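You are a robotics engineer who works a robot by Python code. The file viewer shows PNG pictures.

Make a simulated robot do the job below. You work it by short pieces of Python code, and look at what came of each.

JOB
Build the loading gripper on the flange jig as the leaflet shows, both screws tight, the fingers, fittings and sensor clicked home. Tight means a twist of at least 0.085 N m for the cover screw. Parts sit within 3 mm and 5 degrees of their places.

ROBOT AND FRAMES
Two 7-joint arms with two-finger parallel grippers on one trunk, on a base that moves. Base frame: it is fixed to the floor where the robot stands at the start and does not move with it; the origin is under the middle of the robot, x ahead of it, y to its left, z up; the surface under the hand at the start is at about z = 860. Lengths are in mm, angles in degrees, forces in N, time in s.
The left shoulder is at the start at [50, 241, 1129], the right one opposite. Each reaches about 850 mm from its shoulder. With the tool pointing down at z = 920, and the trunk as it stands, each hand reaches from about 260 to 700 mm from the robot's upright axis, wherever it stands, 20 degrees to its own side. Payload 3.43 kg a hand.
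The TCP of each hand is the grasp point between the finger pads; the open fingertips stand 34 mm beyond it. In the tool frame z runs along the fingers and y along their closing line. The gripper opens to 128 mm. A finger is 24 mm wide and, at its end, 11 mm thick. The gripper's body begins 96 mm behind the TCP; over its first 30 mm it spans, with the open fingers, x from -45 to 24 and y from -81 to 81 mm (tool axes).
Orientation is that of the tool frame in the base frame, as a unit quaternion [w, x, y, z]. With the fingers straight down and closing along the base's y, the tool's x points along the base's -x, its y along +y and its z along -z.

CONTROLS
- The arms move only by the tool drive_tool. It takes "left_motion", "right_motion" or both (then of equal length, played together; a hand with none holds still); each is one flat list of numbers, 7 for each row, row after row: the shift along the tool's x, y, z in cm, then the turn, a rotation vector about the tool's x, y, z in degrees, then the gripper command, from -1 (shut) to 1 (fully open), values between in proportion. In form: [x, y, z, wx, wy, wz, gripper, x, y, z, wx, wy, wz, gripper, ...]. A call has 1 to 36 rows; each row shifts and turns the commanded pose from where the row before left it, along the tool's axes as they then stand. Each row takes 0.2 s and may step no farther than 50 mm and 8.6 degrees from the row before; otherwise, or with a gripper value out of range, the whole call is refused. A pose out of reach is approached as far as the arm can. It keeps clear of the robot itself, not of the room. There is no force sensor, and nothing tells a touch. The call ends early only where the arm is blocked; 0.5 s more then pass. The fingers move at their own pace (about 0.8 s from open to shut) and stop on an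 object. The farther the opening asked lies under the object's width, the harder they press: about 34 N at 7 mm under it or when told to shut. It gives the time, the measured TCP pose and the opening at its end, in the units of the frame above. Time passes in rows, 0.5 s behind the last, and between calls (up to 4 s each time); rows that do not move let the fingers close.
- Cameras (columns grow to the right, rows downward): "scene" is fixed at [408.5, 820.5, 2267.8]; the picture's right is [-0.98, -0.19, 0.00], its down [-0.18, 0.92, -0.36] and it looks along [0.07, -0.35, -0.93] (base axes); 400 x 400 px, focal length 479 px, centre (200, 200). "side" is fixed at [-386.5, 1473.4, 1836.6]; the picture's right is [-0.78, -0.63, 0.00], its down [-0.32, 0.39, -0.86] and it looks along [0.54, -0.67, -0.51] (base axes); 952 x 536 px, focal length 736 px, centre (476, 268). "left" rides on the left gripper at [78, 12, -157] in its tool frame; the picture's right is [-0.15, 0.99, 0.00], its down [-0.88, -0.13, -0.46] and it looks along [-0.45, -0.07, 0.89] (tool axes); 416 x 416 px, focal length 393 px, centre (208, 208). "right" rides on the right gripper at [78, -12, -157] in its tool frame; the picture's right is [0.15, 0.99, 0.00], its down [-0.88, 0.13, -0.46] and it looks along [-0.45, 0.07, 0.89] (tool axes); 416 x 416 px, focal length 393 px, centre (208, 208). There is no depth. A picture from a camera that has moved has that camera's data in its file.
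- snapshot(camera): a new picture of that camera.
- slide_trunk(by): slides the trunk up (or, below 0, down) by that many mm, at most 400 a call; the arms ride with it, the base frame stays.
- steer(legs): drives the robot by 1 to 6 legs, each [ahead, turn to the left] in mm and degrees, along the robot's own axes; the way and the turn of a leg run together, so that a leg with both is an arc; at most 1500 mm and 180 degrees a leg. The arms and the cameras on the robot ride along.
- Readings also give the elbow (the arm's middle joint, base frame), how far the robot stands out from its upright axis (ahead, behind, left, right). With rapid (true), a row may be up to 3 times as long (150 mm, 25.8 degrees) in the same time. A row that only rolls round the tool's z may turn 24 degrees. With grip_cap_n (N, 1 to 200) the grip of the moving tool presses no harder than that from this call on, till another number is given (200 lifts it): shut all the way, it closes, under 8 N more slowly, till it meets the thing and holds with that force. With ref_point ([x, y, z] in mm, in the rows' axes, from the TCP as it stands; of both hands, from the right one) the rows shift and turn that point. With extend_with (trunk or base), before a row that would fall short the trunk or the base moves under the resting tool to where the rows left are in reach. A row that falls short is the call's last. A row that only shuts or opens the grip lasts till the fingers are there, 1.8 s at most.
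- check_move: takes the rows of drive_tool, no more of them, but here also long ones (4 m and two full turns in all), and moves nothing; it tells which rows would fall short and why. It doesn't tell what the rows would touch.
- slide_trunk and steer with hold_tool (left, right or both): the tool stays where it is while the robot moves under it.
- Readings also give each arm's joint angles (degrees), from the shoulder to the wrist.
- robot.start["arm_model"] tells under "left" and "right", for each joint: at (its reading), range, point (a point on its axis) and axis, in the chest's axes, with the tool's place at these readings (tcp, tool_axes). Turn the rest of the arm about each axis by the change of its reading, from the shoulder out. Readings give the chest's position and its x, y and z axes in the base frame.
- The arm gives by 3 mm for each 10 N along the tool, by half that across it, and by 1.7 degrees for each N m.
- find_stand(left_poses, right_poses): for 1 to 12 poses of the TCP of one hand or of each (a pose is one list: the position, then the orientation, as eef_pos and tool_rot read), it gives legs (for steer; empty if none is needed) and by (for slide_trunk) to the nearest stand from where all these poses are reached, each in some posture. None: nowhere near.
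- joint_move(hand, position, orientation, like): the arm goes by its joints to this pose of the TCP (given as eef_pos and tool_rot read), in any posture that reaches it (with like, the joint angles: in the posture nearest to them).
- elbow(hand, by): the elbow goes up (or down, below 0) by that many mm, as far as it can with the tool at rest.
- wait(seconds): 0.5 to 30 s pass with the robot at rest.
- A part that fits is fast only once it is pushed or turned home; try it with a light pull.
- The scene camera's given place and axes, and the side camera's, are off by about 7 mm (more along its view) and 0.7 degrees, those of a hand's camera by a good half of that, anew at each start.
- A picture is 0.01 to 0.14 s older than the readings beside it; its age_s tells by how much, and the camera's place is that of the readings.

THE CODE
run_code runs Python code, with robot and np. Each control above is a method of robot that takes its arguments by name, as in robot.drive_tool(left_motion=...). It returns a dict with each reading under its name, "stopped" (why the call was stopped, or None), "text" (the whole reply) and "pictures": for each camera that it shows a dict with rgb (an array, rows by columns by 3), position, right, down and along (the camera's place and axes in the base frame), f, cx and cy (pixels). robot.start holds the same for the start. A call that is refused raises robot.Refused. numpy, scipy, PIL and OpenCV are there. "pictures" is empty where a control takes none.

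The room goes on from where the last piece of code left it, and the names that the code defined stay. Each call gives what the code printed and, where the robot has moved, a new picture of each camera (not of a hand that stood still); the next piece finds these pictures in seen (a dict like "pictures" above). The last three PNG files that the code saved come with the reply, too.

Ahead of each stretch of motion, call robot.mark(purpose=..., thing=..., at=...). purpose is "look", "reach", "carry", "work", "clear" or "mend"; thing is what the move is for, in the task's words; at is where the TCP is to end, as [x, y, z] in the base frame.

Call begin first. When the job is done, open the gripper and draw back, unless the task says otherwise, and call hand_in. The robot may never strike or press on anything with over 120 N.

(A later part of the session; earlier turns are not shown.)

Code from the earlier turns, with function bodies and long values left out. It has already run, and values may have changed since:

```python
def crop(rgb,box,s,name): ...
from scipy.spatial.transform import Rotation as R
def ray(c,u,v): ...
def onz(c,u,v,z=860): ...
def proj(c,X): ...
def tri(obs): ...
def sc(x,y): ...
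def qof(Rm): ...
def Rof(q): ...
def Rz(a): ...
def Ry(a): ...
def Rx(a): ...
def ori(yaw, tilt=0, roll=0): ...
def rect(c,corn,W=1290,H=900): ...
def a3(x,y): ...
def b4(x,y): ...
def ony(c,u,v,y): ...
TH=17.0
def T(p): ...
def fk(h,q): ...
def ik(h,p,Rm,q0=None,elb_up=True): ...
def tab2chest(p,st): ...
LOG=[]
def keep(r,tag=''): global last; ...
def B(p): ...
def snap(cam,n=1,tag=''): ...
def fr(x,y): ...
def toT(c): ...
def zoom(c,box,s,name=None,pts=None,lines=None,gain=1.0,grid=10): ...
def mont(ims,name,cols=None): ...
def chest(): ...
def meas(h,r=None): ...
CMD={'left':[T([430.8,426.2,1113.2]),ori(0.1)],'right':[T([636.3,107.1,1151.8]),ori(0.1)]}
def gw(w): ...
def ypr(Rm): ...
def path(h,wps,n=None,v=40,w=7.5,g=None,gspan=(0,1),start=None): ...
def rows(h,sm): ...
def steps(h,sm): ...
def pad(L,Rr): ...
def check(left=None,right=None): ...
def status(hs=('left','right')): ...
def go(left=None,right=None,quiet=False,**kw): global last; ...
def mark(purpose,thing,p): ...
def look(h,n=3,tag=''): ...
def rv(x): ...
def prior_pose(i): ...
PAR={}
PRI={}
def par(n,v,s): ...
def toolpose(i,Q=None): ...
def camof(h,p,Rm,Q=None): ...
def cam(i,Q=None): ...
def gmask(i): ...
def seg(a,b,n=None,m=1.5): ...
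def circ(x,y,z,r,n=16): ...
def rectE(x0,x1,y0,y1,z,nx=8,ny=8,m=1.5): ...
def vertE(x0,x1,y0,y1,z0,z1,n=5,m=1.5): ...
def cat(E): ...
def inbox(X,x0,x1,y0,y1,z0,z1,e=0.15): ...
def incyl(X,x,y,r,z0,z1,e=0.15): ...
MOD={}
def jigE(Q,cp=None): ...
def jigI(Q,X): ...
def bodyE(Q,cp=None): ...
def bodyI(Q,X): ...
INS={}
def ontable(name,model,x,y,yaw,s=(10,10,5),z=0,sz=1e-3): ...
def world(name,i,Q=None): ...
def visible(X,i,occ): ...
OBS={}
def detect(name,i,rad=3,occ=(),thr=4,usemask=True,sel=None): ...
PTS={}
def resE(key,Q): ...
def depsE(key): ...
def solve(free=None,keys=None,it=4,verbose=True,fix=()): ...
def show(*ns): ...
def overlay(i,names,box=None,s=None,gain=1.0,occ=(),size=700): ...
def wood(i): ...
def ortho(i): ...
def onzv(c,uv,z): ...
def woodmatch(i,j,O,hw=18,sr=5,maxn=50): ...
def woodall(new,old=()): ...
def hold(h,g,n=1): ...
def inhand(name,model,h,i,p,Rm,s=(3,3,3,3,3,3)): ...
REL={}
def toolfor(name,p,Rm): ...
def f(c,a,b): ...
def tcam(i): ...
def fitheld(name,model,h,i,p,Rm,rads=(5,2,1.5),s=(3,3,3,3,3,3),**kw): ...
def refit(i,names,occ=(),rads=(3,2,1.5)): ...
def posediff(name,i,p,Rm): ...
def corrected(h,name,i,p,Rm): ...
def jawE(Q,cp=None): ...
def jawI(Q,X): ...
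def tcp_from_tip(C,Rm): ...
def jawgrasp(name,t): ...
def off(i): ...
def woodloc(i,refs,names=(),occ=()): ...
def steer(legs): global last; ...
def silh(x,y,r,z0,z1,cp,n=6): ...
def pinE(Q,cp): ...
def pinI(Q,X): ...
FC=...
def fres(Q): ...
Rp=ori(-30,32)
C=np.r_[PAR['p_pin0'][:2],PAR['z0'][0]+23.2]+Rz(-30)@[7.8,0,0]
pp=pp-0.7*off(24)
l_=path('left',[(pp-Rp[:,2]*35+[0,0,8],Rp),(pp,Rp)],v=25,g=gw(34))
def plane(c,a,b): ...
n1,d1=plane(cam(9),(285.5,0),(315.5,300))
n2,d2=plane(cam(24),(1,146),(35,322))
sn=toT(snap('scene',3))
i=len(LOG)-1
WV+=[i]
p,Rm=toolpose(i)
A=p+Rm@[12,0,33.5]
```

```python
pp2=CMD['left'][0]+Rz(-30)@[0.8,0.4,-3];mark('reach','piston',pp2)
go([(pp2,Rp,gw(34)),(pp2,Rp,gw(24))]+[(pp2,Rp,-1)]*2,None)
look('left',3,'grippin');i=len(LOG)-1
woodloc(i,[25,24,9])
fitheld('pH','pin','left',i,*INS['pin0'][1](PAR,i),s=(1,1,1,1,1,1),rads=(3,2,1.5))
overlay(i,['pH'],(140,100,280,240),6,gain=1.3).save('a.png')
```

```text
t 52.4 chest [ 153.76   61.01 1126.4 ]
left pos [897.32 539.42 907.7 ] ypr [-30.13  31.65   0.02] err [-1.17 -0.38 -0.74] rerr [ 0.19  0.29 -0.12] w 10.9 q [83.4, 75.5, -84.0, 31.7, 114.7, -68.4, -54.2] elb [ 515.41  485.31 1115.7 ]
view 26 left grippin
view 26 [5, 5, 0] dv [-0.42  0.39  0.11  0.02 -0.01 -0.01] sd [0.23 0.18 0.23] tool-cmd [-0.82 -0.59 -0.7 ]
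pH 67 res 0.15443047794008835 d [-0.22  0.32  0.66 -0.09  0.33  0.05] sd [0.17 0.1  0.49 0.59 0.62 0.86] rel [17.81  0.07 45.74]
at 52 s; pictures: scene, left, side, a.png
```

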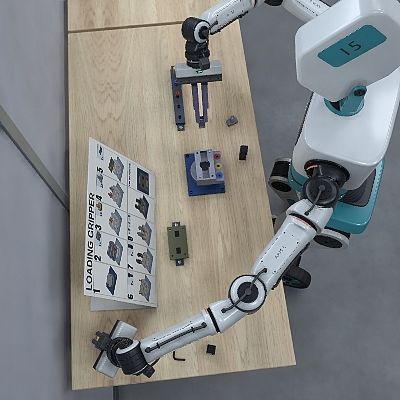

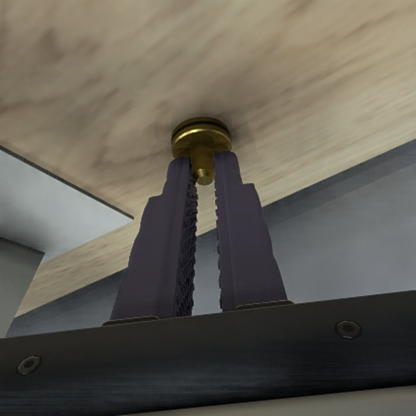

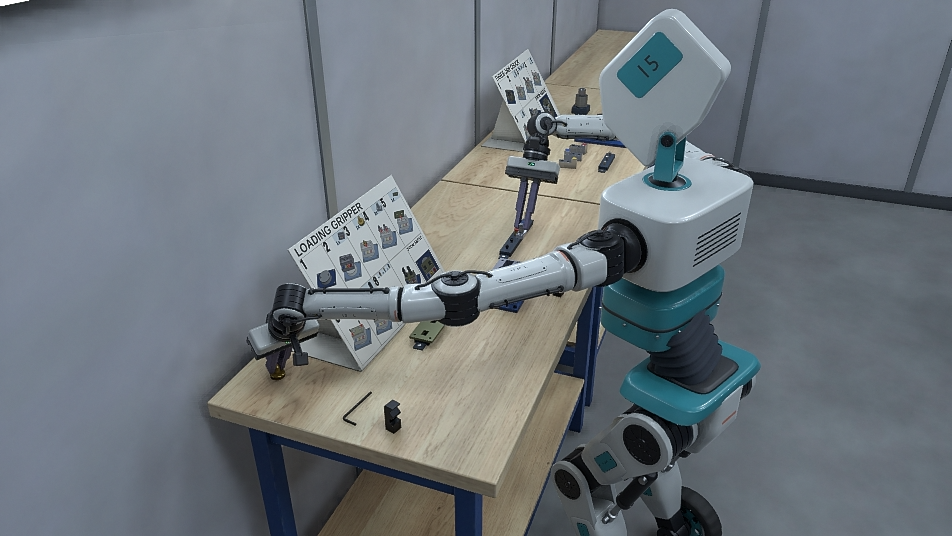

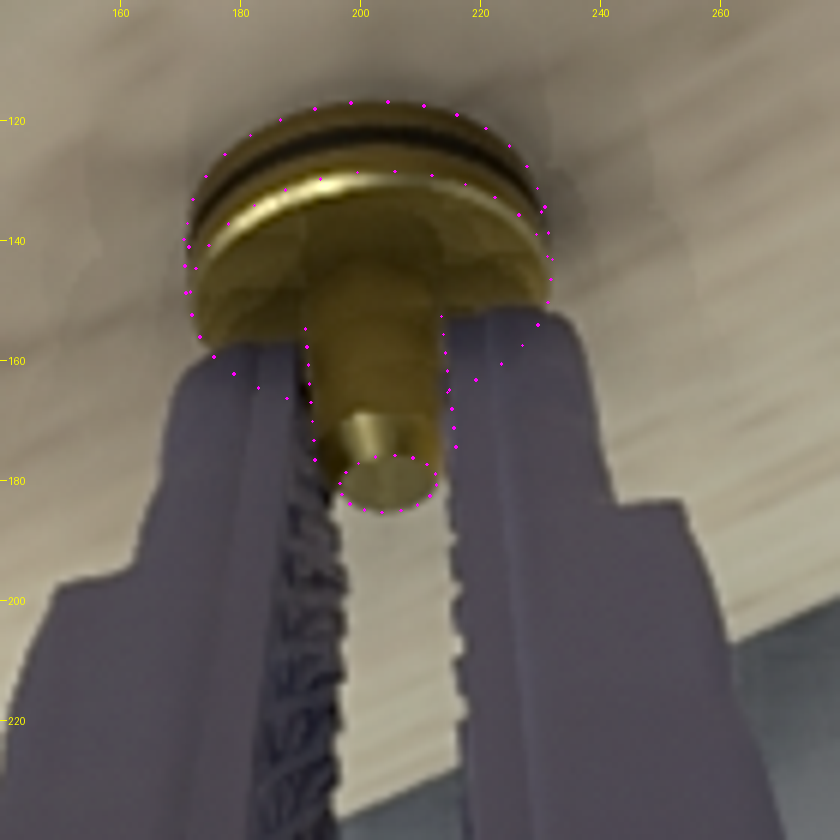

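```python
def centre(name):
    t,r=REL[name]();PAR['h_'+name][1]-=t[1];PRI['h_'+name][1]=PAR['h_'+name][1]
inhand('pH','pin','left',26,*INS['pin0'][1](PAR,26));centre('pH');print(REL['pH']()[0])
def bodyF(x,y,z):
    p,Rm=INS['bodyJ'][1](PAR,0);return p+Rm@np.array([x,y,z],float)
def bodyR(a=0): return Rz(PAR['p_bodyJ'][2]+a)
HB=PAR['d_body'][2]
def simq(h,sm):
    q=np.array(last[h+'_joint angles']);cp,cR=chest();out=[]
    for p,Rm,g in sm:
        q,e=ik(h,cR.T@(B(p)-cp),cR.T@Rz(TH)@Rm,q);out.append(np.r_[q,e])
    return np.array(out)
for dy in (0,-15):
    ph,Rh=toolfor('pH',bodyF(0,0,HB+10),bodyR(30+dy));print(ph,ypr(Rh))
    wps=[(np.array([868,558,960]),Rp),(np.array([740,545,1010]),ori(-30,32)),(np.array([620,300,1015]),ori(-18,32)),(ph+[3,25,14],Rz(-2)@Rh),(ph,Rh)]
    l_=path('left',wps,v=40)
    check(l_+path('left',[(ph-[0,0,30],Rh)],start=(ph,Rh),n=3),None);print(simq('left',l_)[-1])
```

```text
[18.04  0.   45.08]
[561.62  52.62 989.68] [ 0.57 31.66  0.02]
left (24, np.float64(44.9), np.float64(2.7))
left hand would fall short: row 14, 15, 16, 17, 18, 19, 20, 21, 23 (row 14: joint 4 at its end (1 is at the shoulder); short by 11.0 mm and 1.0 degrees; another posture of the arm reaches the last pose; with extend_with the robot looks for a place from which the rows are in reach)
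[-58.26 145.    76.09 137.98  85.24 -92.9  125.4    0.  ]
[561.88  54.77 989.68] [-14.43  31.66   0.02]
left (24, np.float64(44.8), np.float64(1.6))
left hand would fall short: row 14, 15, 16, 17, 18, 19, 20, 21, 23 (row 14: joint 4 at its end (1 is at the shoulder); short by 9.0 mm and 0.0 degrees; another posture of the arm reaches the last pose; with extend_with the robot looks for a place from which the rows are in reach)
[-36.31 145.    55.2  142.    86.79 -68.18 110.88   3.05]
at 52 s; pictures: scene, side
```

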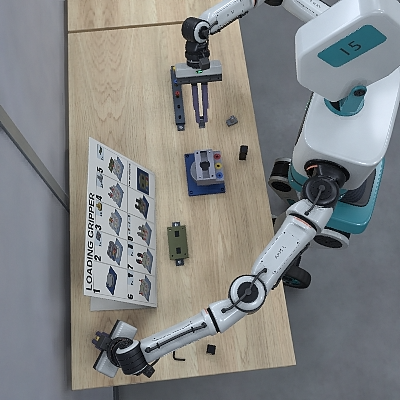

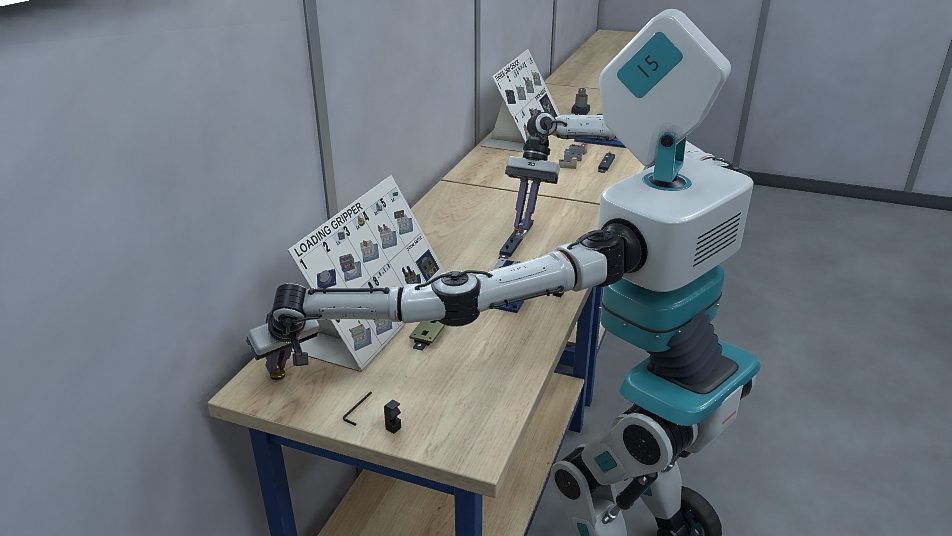

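```python
ph,Rh=toolfor('pH',bodyF(0,0,HB+8),bodyR(30-180));print(ph,ypr(Rh))
wps=[(np.array([868,558,960]),Rp),(np.array([750,550,1005]),ori(-52,32)),(np.array([650,330,1015]),ori(-105,32)),(np.array([595,120,1010]),ori(-160,32)),(ph,Rh)]
l_=path('left',wps,v=38,w=7.6)
check(l_+path('left',[(ph-[0,0,30],Rh)],start=(ph,Rh),n=3),None)
def leafd(X):
    X=np.atleast_2d(X);O=np.array([730,40,860.]);ev=np.array([18.6,420.8,0]);ev/=np.linalg.norm(ev);eu=np.array([ev[1],-ev[0],0]);es=eu*np.sin(np.radians(29))+np.array([0,0,np.cos(np.radians(29))])
    a=np.clip((X-O)@ev,0,421);b=np.clip((X-O)@es,0,300);return np.linalg.norm(X-(O+np.outer(a,ev)+np.outer(b,es)),axis=1)
def handpts(h):
    s=1 if h=='left' else -1
    return np.array([[x,y,z] for x in(-24,24) for y in(-81,0,81) for z in(-96,-160)]+[[x,y,34] for x in(-12,12) for y in(-20,20)]+[[-50,0,-110],[110,12*s,-160],[80,40,-160],[80,-40,-160],[100,0,-190],[50,0,-236],[-50,0,-236],[0,50,-236],[0,-50,-236]])
def clearance(h,sm):
    P_=[p+handpts(h)@Rm.T for p,Rm,g in sm];print(h,'leaflet',[int(leafd(x).min()) for x in P_],'zmin',int(min(x[:,2].min() for x in P_)))
clearance('left',l_)
```

```text
[578.23  52.82 987.68] [-179.43   31.66    0.02]
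left (28, np.float64(40.2), np.float64(7.0))
every row is in reach
left leaflet [35, 55, 82, 68, 65, 78, 83, 78, 80, 90, 100, 105, 106, 107, 109, 111, 112, 103, 95, 89, 84, 82, 79, 77, 77] zmin 887
at 52 s; pictures: scene, side
```

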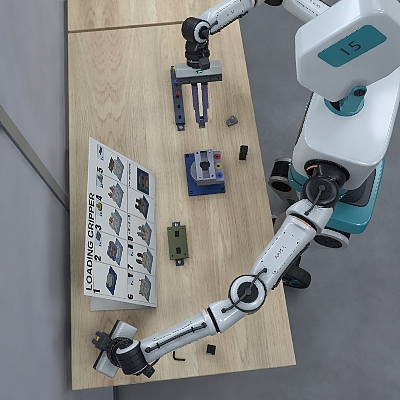

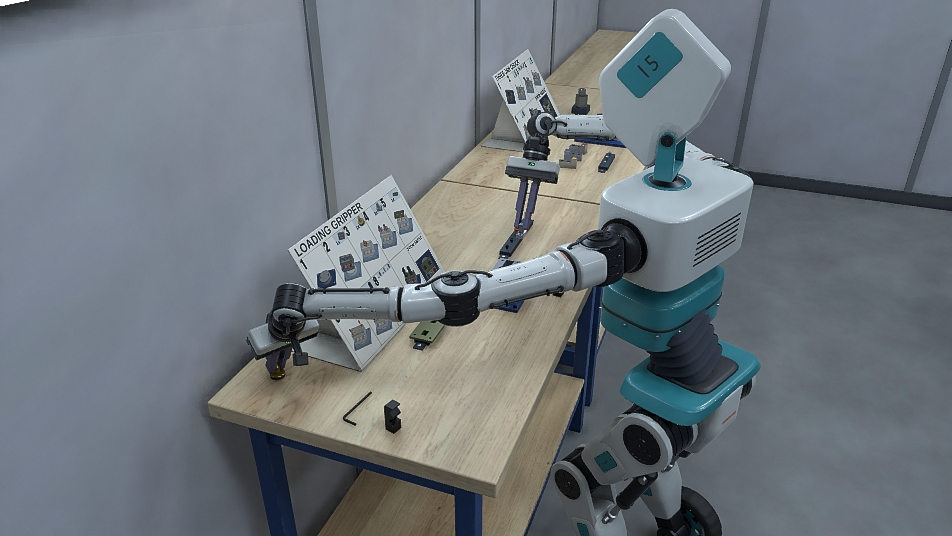

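```python
mark('carry','piston',ph)
go(l_,None)
look('left',3,'hoverpin');il=len(LOG)-1;look('right',3,'hoverpin');ir=len(LOG)-1
mont([overlay(il,['pH','bodyJ','jig'],(60,20,350,260),3),zoom(cam(ir),(120,0,330,170),4)],'a.png')
```

```text
t 57.9 chest [ 153.12   61.31 1131.  ]
left pos [577.19  49.82 987.5 ] ypr [-179.32   31.86    0.1 ] err [-1.04 -2.99 -0.18] rerr [-0.07  0.2   0.15] w 11.0 q [93.9, 42.5, -84.9, 91.3, 124.9, -104.3, -99.0] elb [ 602.74  331.77 1149.4 ]
view 27 left hoverpin
view 28 right hoverpin
at 58 s; pictures: scene, left, side, a.png
```

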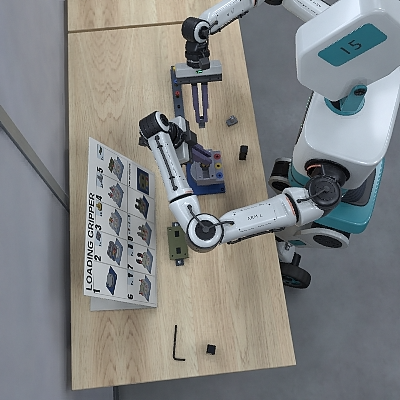

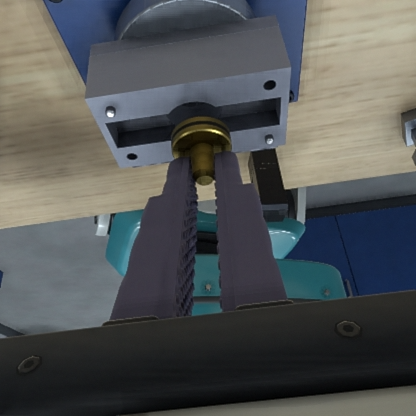

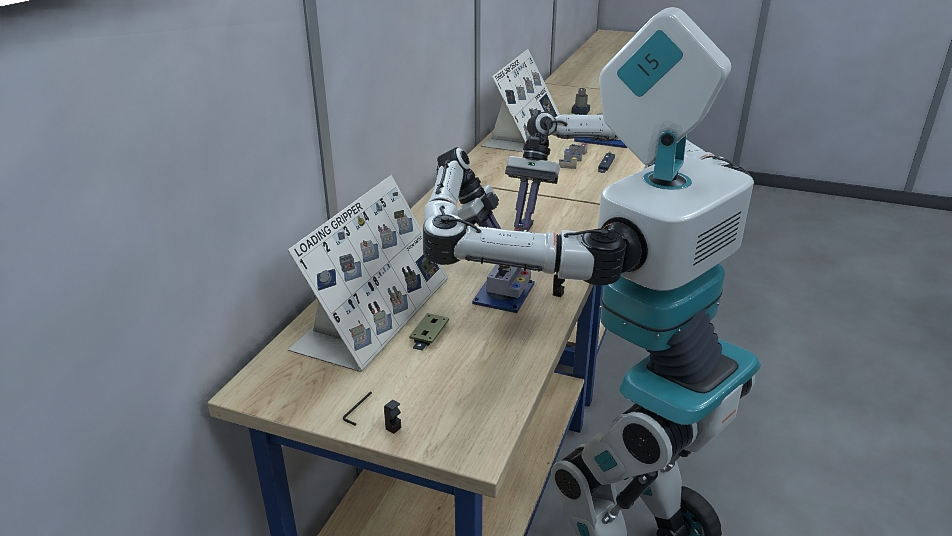

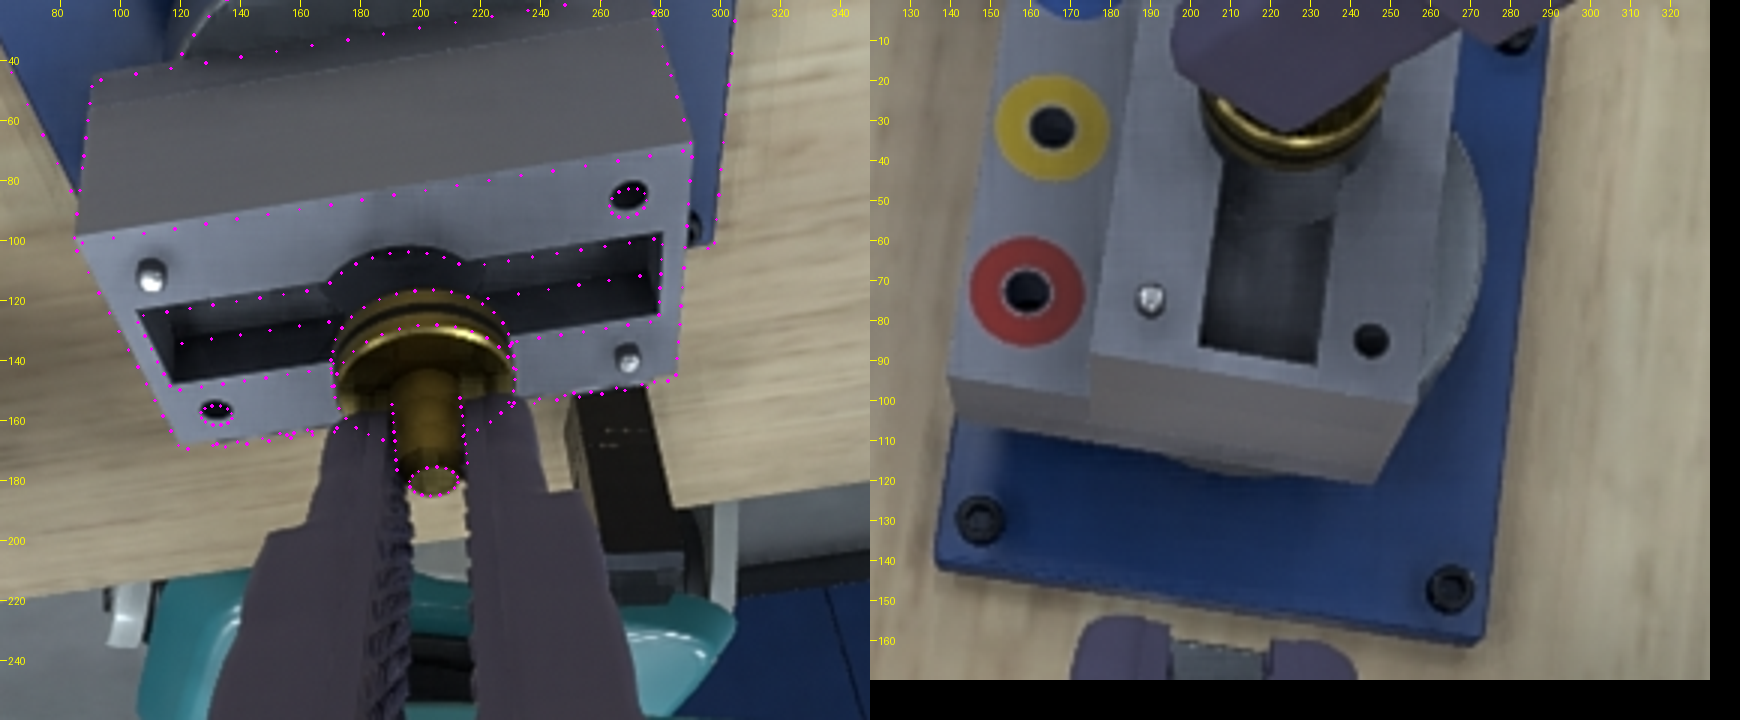

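```python
def inhand(name,model,h,i,p,Rm,s=(3,3,3,3,3,3)):
    tp,tR=toolpose(i);t0=tR.T@(p-tp);R0_=tR.T@Rm;n='h_'+name;par(n,[0]*6,s)
    def rel(Q=None):
        Q=Q or PAR;return t0+Q[n][:3],rv(Q[n][3:])@R0_
    own=lambda j: j if LOG[j]['hand']==h else max(k for k in range(j+2) if k<len(LOG) and LOG[k]['hand']==h and (k<j or LOG[k]['tag']==LOG[j]['tag']))
    def pf(Q,j):
        a,b=toolpose(own(j),Q);t,r=rel(Q);return a+b@t,b@r
    INS[name]=(model,pf,lambda j:[n,'v%d'%own(j)]);REL[name]=rel
def used(i,names,box,s,gain=1.3):
    return zoom(cam(i),box,s,gain=gain,grid=20,pts=np.vstack([OBS[(n,i)][1] for n in names if (n,i) in OBS]))
inhand('pH2','pin','left',il,*INS['pH'][1](PAR,il),s=(.5,.2,.5,.3,.5,.3))
refit(il,['bodyJ','jig'],['pH2'],rads=(4,3,2,1.5));refit(ir,['bodyJ','jig'],['pH2'])
solve(verbose=False,it=2)
for rad in (3,2,1.5):
    for i in (il,ir): detect('pH2',i,rad)
    solve(['h_pH2','v%d'%il,'v%d'%ir],verbose=False)
show('h_pH2','he_left','he_right','z0','p_bodyJ','v%d'%il)
posediff('pH2',il,bodyF(0,0,HB),bodyR(-150));print(off(il))
mont([used(il,['pH2','bodyJ'],(60,20,350,260),3),overlay(ir,['pH2','bodyJ'],(170,0,290,100),7)],'a.png')
```

```text
view 27 {'bodyJ': (190, 0.11), 'jig': (29, 0.11)} dv [-0.91  0.27  0.71 -0.03 -0.04  0.04] sd [0.1  0.07 0.09] tool-cmd [-1.58 -2.14  0.6 ]
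view 28 {'bodyJ': (176, 0.09), 'jig': (59, 0.31)} dv [ 0.43  0.89  0.04  0.02 -0.01 -0.  ] sd [0.13 0.14 0.23] tool-cmd [-1.36 -1.05 -0.93]
h_pH2 [-0.19 -0.04  0.03  0.05 -0.28 -0.03] +- [0.11 0.07 0.18 0.23 0.38 0.28]
he_left [-1.3   0.26 -1.36 -0.26  0.38 -0.04] +- [0.3  0.26 0.45 0.05 0.05 0.04]
he_right [ 1.73  2.35  2.61  0.14 -0.23 -0.03] +- [0.19 0.16 0.39 0.03 0.03 0.03]
z0 [859.44] +- [0.43]
p_bodyJ [569.95  52.66   0.62  30.18] +- [0.15 0.15 0.05 0.15]
v27 [-0.49  0.19  0.49 -0.03 -0.03  0.03] +- [0.09 0.06 0.09 0.04 0.05 0.04]
pH2 offset [2.47 1.14 9.05] rot [-0.21 -0.44  0.18]
[-1.17 -2.21  0.39]
at 58 s; pictures: a.png
```

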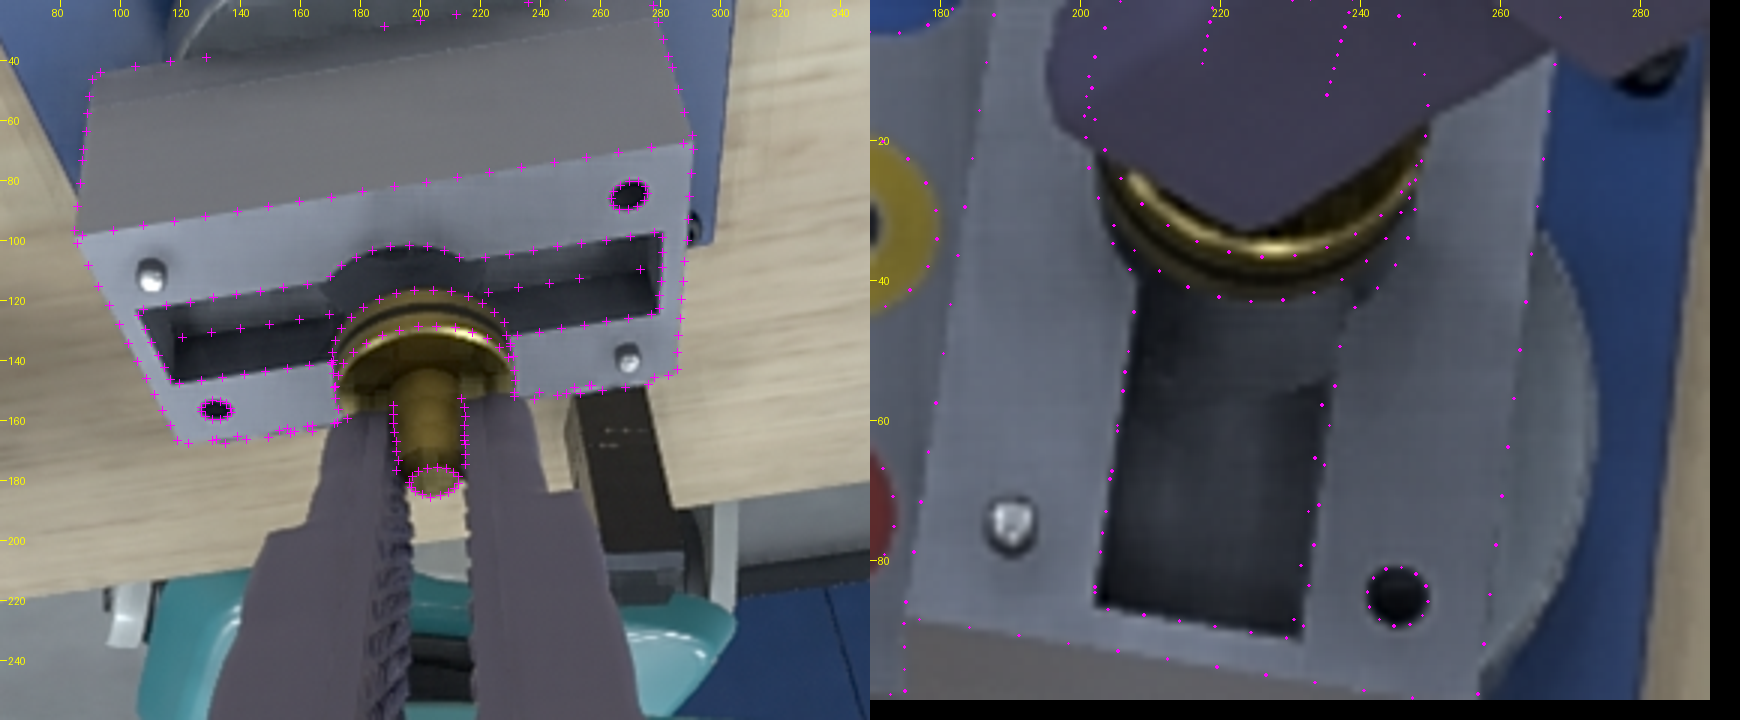

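```python
def drop(*names):
    for k in list(OBS):
        if k[0] in names: OBS.pop(k)
p1,R1=corrected('left','pH2',il,bodyF(0,0,HB+3),bodyR(-150));drop('pH2')
mark('carry','piston',p1-[0,0,7])
go(path('left',[(p1,R1),(p1-[0,0,7],R1)],n=5),None)
look('left',3,'inpin');il=len(LOG)-1;look('right',3,'inpin');ir=len(LOG)-1
inhand('pH3','pin','left',il,*INS['pH2'][1](PAR,il),s=(.5,.2,.5,.3,.5,.3))
refit(il,['bodyJ','jig'],['pH3'],rads=(4,3,2,1.5));refit(ir,['bodyJ','jig'],['pH3'])
for rad in (3,2,1.5):
    for i in (il,ir): detect('pH3',i,rad,occ=['bodyJ'])
    solve(['h_pH3'],verbose=False)
show('h_pH3');posediff('pH3',il,bodyF(0,0,HB),bodyR(0));drop('pH3')
mont([overlay(il,['pH3','bodyJ'],(130,90,280,210),5),overlay(ir,['pH3','bodyJ'],(170,0,290,100),6)],'a.png')
```

```text
t 59.0 chest [ 153.02   61.34 1130.9 ]
left pos [579.63  53.36 976.2 ] ypr [-179.4    31.41    0.31] err [ 0.25 -1.62  1.48] rerr [-0.29  0.23  0.36] w 11.0 q [92.6, 43.3, -85.1, 92.1, 123.4, -103.3, -99.7] elb [ 602.8   338.13 1143.2 ]
view 29 left inpin
view 30 right inpin
view 29 {'bodyJ': (179, 0.11), 'jig': (39, 0.18)} dv [-0.89 -0.61 -0.47  0.04 -0.   -0.04] sd [0.09 0.06 0.08] tool-cmd [-1.14 -1.34  1.24]
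view 30 {'bodyJ': (171, 0.08), 'jig': (60, 0.25)} dv [ 0.45  0.64  0.02  0.02 -0.01 -0.01] sd [0.13 0.14 0.23] tool-cmd [-1.47 -1.36 -1.15]
h_pH3 [-0.16  0.06  0.18 -0.07 -0.3   0.04] +- [0.12 0.07 0.18 0.24 0.4  0.28]
pH3 offset [-0.23  0.7  -3.2 ] rot [  -0.53   -0.11 -149.87]
at 59 s; pictures: scene, left, side, a.png
```

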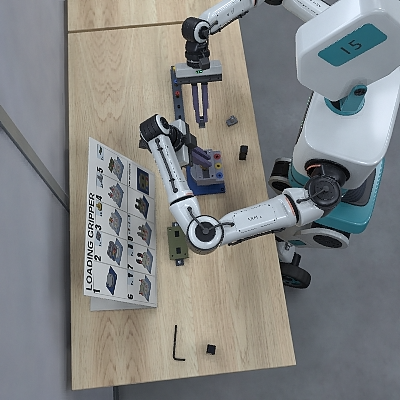

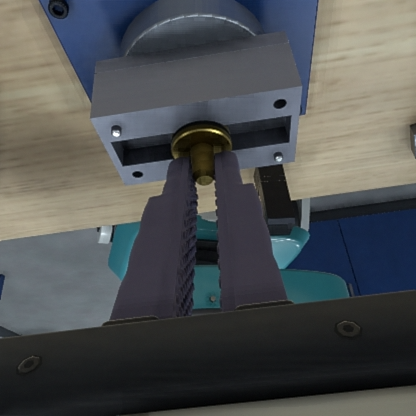

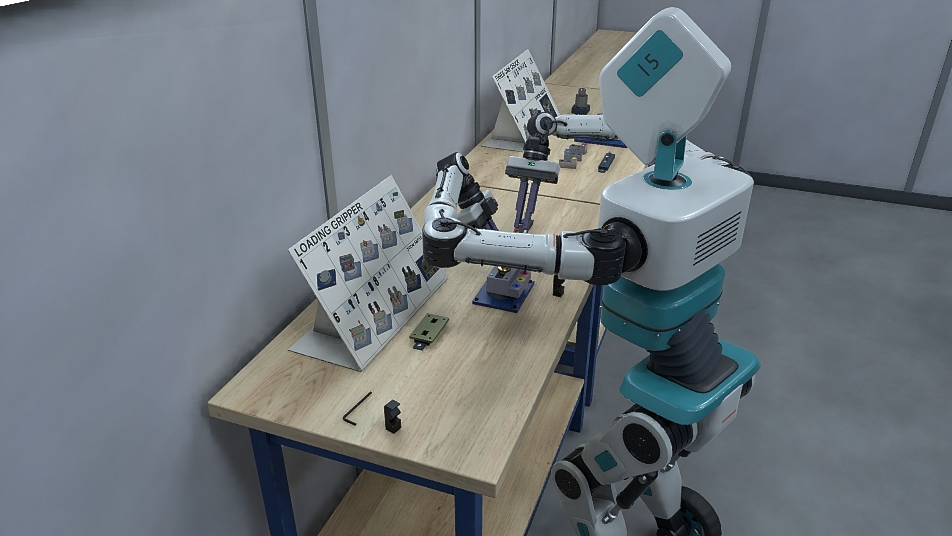

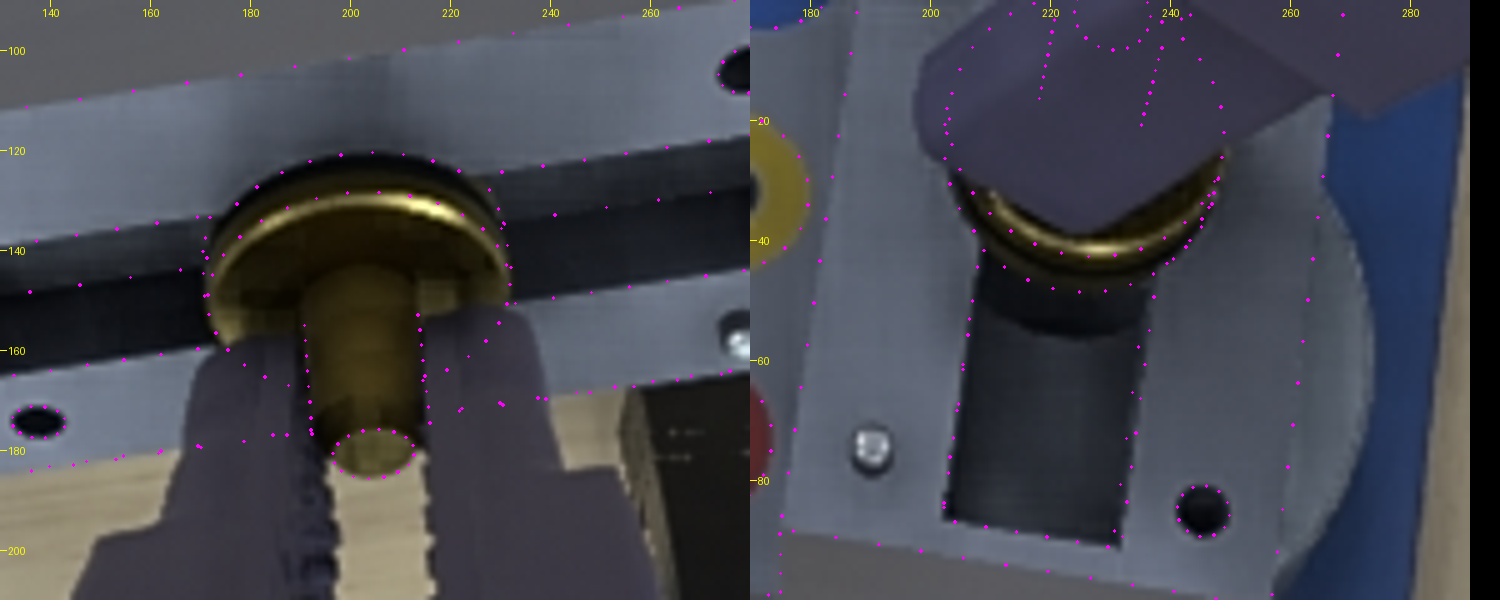

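```python
p1=CMD['left'][0]+[0.1,-0.55,-3];R1=CMD['left'][1]
mark('carry','piston',p1-[0,0,13])
go(path('left',[(p1,R1),(p1-[0,0,13],R1)],n=6),None)
look('left',3,'inpin2');il=len(LOG)-1;look('right',3,'inpin2');ir=len(LOG)-1
inhand('pH4','pin','left',il,*INS['pH3'][1](PAR,il),s=(.5,.2,.5,.3,.5,.3))
refit(il,['bodyJ','jig'],['pH4'],rads=(4,3,2,1.5))
posediff('pH4',il,bodyF(0,0,HB),bodyR(0))
mont([overlay(il,['pH4','bodyJ'],(130,110,280,230),5),overlay(ir,['pH4','bodyJ'],(170,0,290,100),6)],'a.png')
```

```text
t 60.4 chest [ 153.02   61.34 1131.  ]
left pos [578.17  53.39 959.5 ] ypr [-179.48   31.5     0.2 ] err [-1.31 -1.04  0.78] rerr [-0.2   0.33  0.22] w 11.0 q [90.9, 43.4, -85.5, 92.5, 122.0, -102.0, -100.3] elb [ 601.72  339.4  1134.1 ]
view 31 left inpin2
view 32 right inpin2
view 31 {'bodyJ': (161, 0.09), 'jig': (43, 0.13)} dv [-0.04 -0.36  0.42  0.02  0.01  0.01] sd [0.09 0.05 0.07] tool-cmd [-1.19 -1.17  2.02]
pH4 offset [ -0.22   0.33 -18.42] rot [  -0.58   -0.09 -149.86]
at 60 s; pictures: scene, left, side, a.png
```

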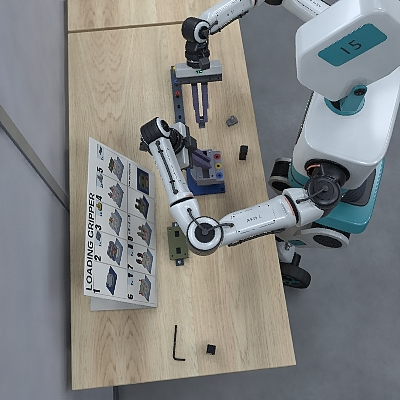

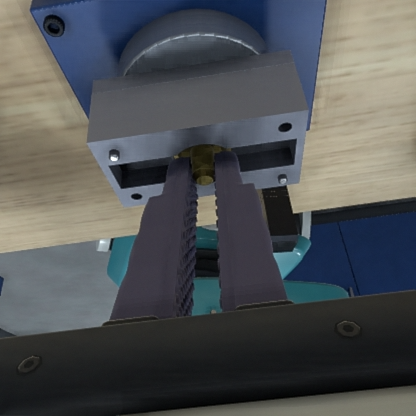

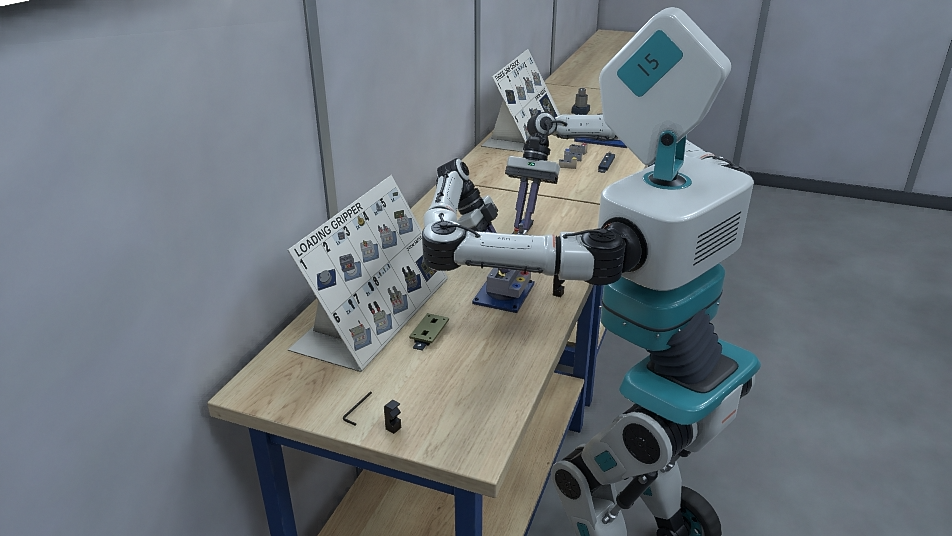

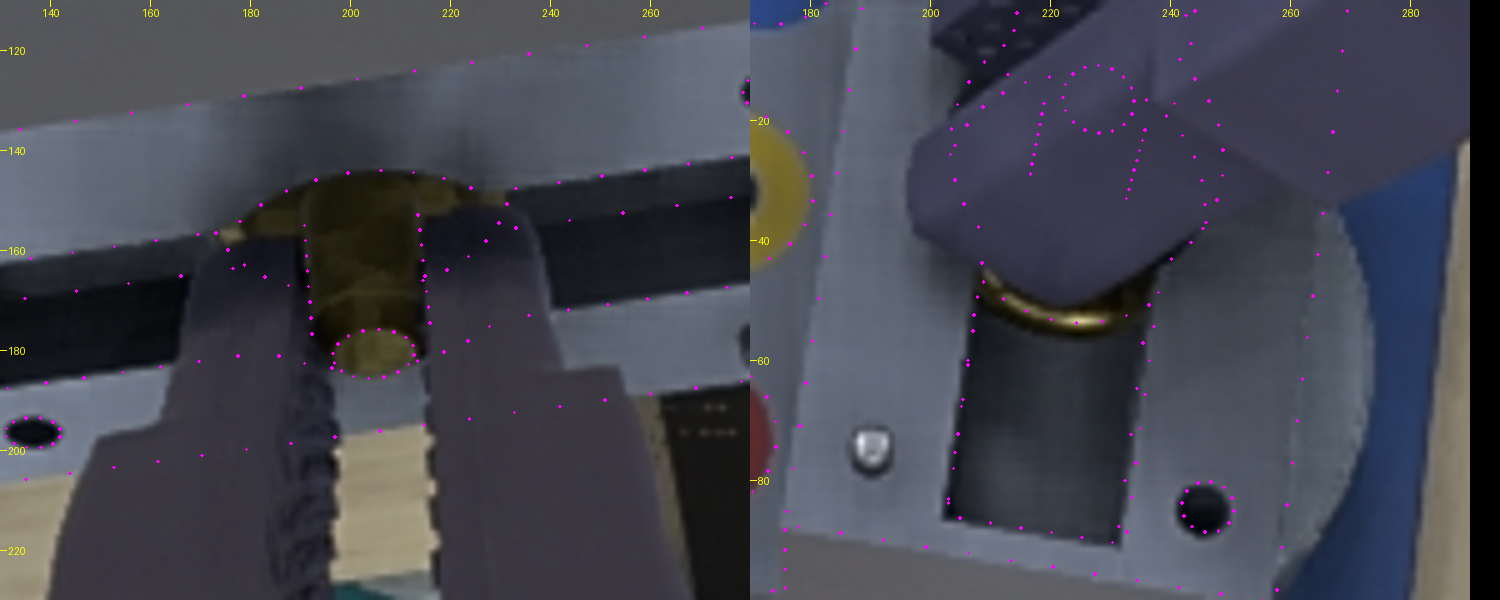

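```python
mark('clear','piston',CMD['left'][0])
go(hold('left',gw(22),1),None)
look('left',3,'relpin');il=len(LOG)-1;look('right',3,'relpin');ir=len(LOG)-1
refit(il,['bodyJ','jig'],['pH4'],rads=(3,2,1.5))
ontable('pinJ','pin',*PAR['p_bodyJ'][:2],0,s=(.5,.5,1e-3),z=PAR['p_bodyJ'][3]+12,sz=5)
mont([overlay(il,['pinJ','bodyJ'],(130,110,280,230),5,gain=1.5),overlay(ir,['pinJ','bodyJ'],(170,0,290,100),6,gain=1.5)],'a.png')
```

```text
t 61.2 chest [ 152.93   61.37 1131.  ]
left pos [578.49  53.4  959.3 ] ypr [-179.35   31.61    0.15] err [-0.99 -1.04  0.58] rerr [-0.15  0.43  0.32] w 22.1 q [90.9, 43.3, -85.5, 92.3, 121.9, -102.1, -100.4] elb [ 600.95  337.55 1131.5 ]
view 33 left relpin
view 34 right relpin
view 33 {'bodyJ': (158, 0.09), 'jig': (41, 0.13)} dv [ 0.04 -0.24  0.25  0.01  0.02 -0.02] sd [0.09 0.05 0.07] tool-cmd [-0.84 -1.09  1.65]
at 61 s; pictures: scene, left, side, a.png
```

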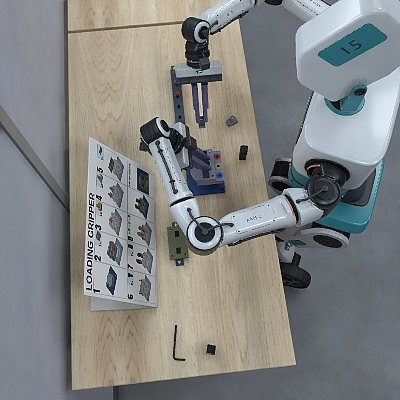

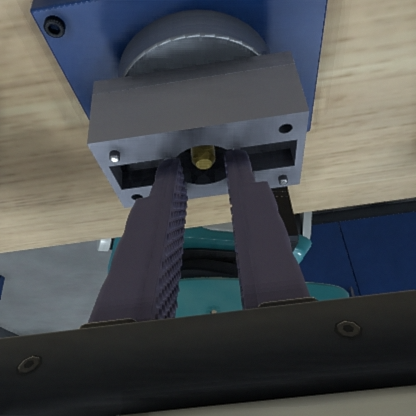

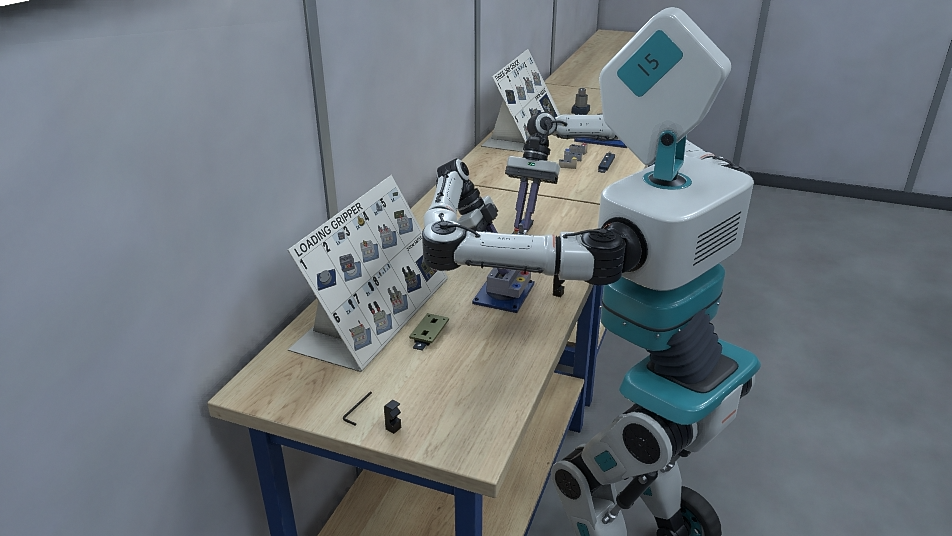

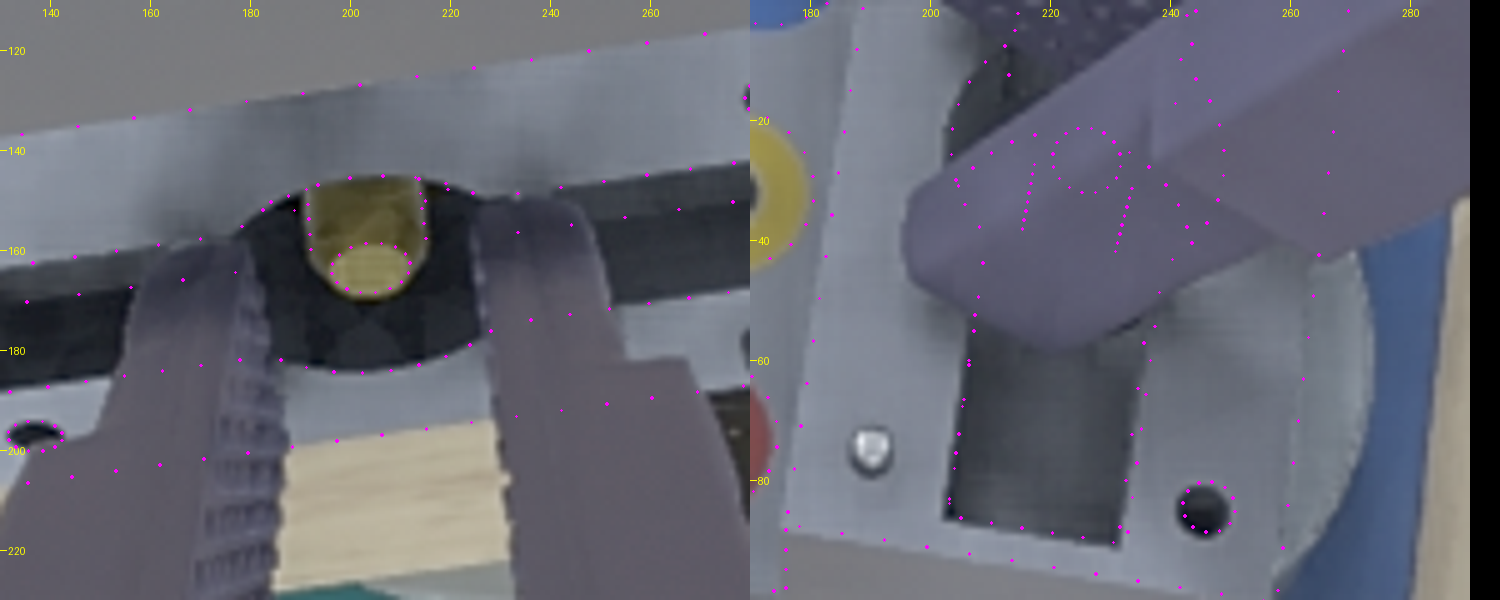

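```python
par('d_cov',[28,50,4,26,6.5,9.5,19,40,2.9,2.4],[.5,.5,1,1,1,1,.3,.3,.5,.5])
def covE(Q,cp=None):
    a,b,t,wy,wa,wb,hx,hy,r1,r2=Q['d_cov']
    E=rectE(-a,a,-b,b,t,12,20)+rectE(-a,a,-b,b,0,12,20)+rectE(-wa,wa,wy-wb,wy+wb,t,5,6)+rectE(-wa,wa,-wy-wb,-wy+wb,t,5,6)
    return cat(E+[circ(hx,-hy,t,r1,12),circ(-hx,hy,t,r1,12),circ(hx,hy,t,r2,12),circ(-hx,-hy,t,r2,12)])
def covI(Q,X):
    a,b,t,wy,wa,wb=Q['d_cov'][:6];return inbox(X,-a,a,-b,b,0,t)&~inbox(np.abs(X),-wa,wa,wy-wb,wy+wb,-1,t+1,-.15)
MOD['cov']=(covE,covI,['d_cov'])
X1,e=tri([(cam(5),179.3,210.5),(cam(2),306,123)]) if 0 else (None,None)
a_=[onz(cam(5),u,v,880) for u,v in((179.3,210.5),(250,200),(253.5,229.5),(185.5,239.5))];m=np.mean(a_,0);print(np.array(a_))
d=a_[1]+a_[2]-a_[0]-a_[3];ontable('cov0','cov',m[0],m[1],np.degrees(np.arctan2(d[1],d[0]))-90,z=16,sz=5)
for rad in (4,3,2,1.5):
    for i in (2,3,5): detect('cov0',i,rad)
    solve(['p_cov0','d_cov'],verbose=False)
show('p_cov0','d_cov')
mont([overlay(i,['cov0'],size=500) for i in (2,3,5)],'a.png')
Rc=ori(PAR['p_cov0'][2]-180,0);pc=np.r_[PAR['p_cov0'][:2],PAR['z0'][0]+PAR['p_cov0'][3]-1.5+33.5];prec=pc+[0,0,55]
p0=CMD['left'][0]
l_=path('left',[(p0+[2,0,38],CMD['left'][1]),(np.array([630,180,1005]),ori(-179,14)),(prec,Rc)],v=36,g=gw(120),gspan=(.3,.9))
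check(l_,None);clearance('left',l_)
```

```text
[[651.64 234.61 880.  ]
 [650.18 313.77 880.  ]
 [687.95 314.14 880.  ]
 [689.76 235.07 880.  ]]
p_cov0 [671.35 274.5    0.94  17.69] +- [0.07 0.05 0.07 0.18]
d_cov [28.13 50.19  0.33 26.05  6.34  9.26 19.04 40.01  2.78  2.2 ] +- [0.05 0.07 0.16 0.1  0.09 0.09 0.09 0.08 0.09 0.09]
left (10, np.float64(43.6), np.float64(4.3))
every row is in reach
left leaflet [71, 81, 89, 93, 95, 98, 99, 97, 91, 82] zmin 930
at 61 s; pictures: scene, side, a.png
```

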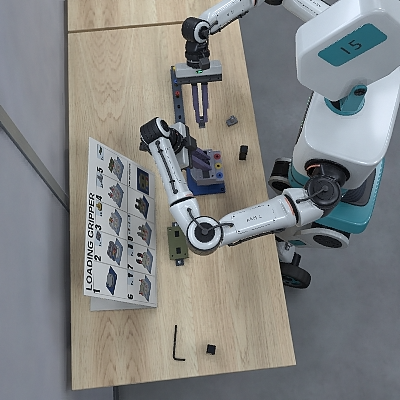

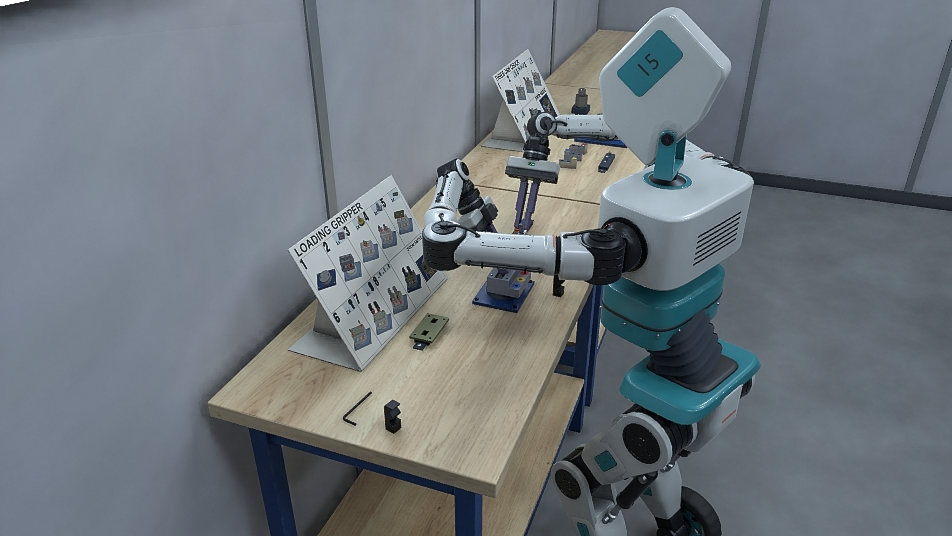

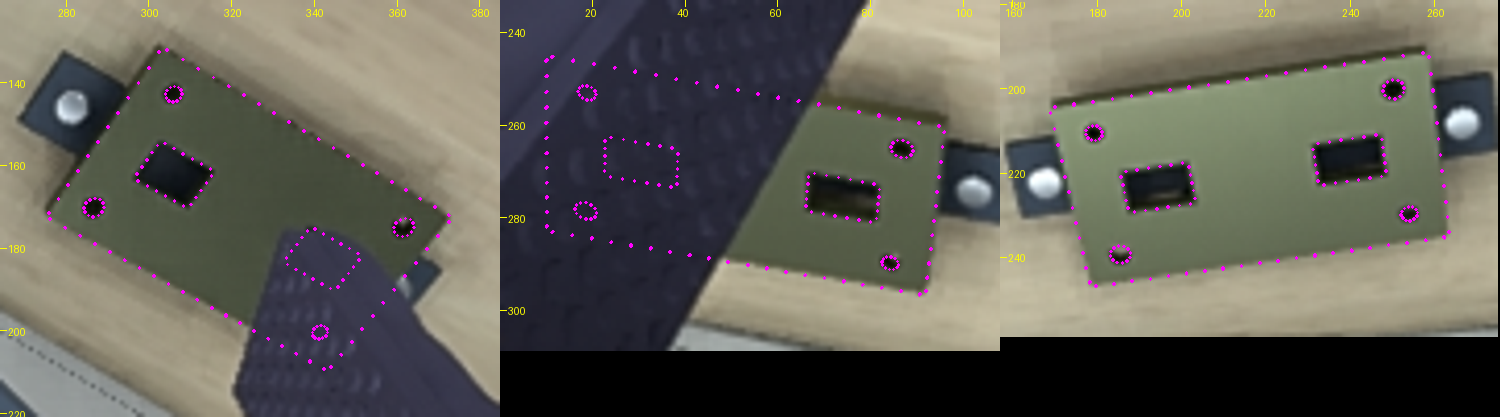

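```python
drop('cov0');PAR['d_cov'][2]=4;PAR['p_cov0'][3]=14
prec=np.r_[PAR['p_cov0'][:2],965.]
l_=path('left',[(p0+[2,0,38],CMD['left'][1]),(np.array([630,180,1005]),ori(-179,14)),(prec,Rc)],v=36,g=gw(120),gspan=(.3,.9))
mark('reach','cover',prec)
go(l_,None)
look('left',3,'precover');ic=len(LOG)-1
# jaw: centred between the pads, square to them
t,r=REL['jH']();a=R.from_matrix(r).as_euler('ZYX',degrees=True)
def setrel(name,model,h,t,r,s=(.5,.2,.5,.3,.5,.3)):
    i=max(k for k in range(len(LOG)) if LOG[k]['hand']==h);tp,tR=toolpose(i);inhand(name,model,h,i,tp+tR@np.asarray(t,float),tR@r,s)
setrel('jH','jaw','right',[t[0],0,t[2]],R.from_euler('ZYX',[0,a[1],180],degrees=True).as_matrix())
ph,Rh=toolfor('jH',bodyF(0,-26,HB+5),bodyR(90));print(ph,ypr(Rh))
r_=path('right',[(ph+[0,-25,12],Rh),(ph,Rh)],v=26)
check(None,r_)
mark('carry','jaw',ph)
go(None,r_)
look('right',3,'hoverjaw1');ir=len(LOG)-1
refit(ir,['bodyJ','jig'],['jH'],rads=(4,3,2,1.5))
posediff('jH',ir,bodyF(0,-26,HB),bodyR(90))
mont([overlay(ir,['jH','bodyJ'],(90,50,310,250),4),overlay(ic,['cov0'])],'a.png')
```

```text
t 63.6 chest [ 153.69   61.14 1125.9 ]
left pos [670.48 274.25 965.2 ] ypr [-179.17    0.05    0.34] err [-0.87 -0.24  0.2 ] rerr [-0.34  0.05 -0.1 ] w 120.2 q [95.9, 81.4, -82.3, 111.2, 96.1, -102.0, -123.4] elb [ 485.79  504.72 1135.6 ]
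view 35 left precover
[570.4   11.38 986.85] [-89.38 -34.35   0.  ]
right (6, np.float64(22.4), np.float64(0.1))
every row is in reach
t 65.3 chest [ 153.88   61.08 1125.9 ]
right pos [568.27  11.77 986.4 ] ypr [-89.19 -34.3    0.05] err [-2.13  0.39 -0.45] rerr [-0.06 -0.04  0.17] w 11.0 q [97.4, 9.7, -89.6, 84.2, -59.2, 66.9, -45.5] elb [ 361.69 -338.33 1168.2 ]
view 36 right hoverjaw1
view 36 {'bodyJ': (191, 0.07), 'jig': (42, 0.17)} dv [-0.04  0.55 -0.42  0.02  0.02 -0.02] sd [0.08 0.09 0.16] tool-cmd [-2.33 -0.31 -1.16]
jH offset [-0.21  2.27  3.86] rot [-0.09 -0.08  0.08]
at 65 s; pictures: scene, right, left, side, a.png
```

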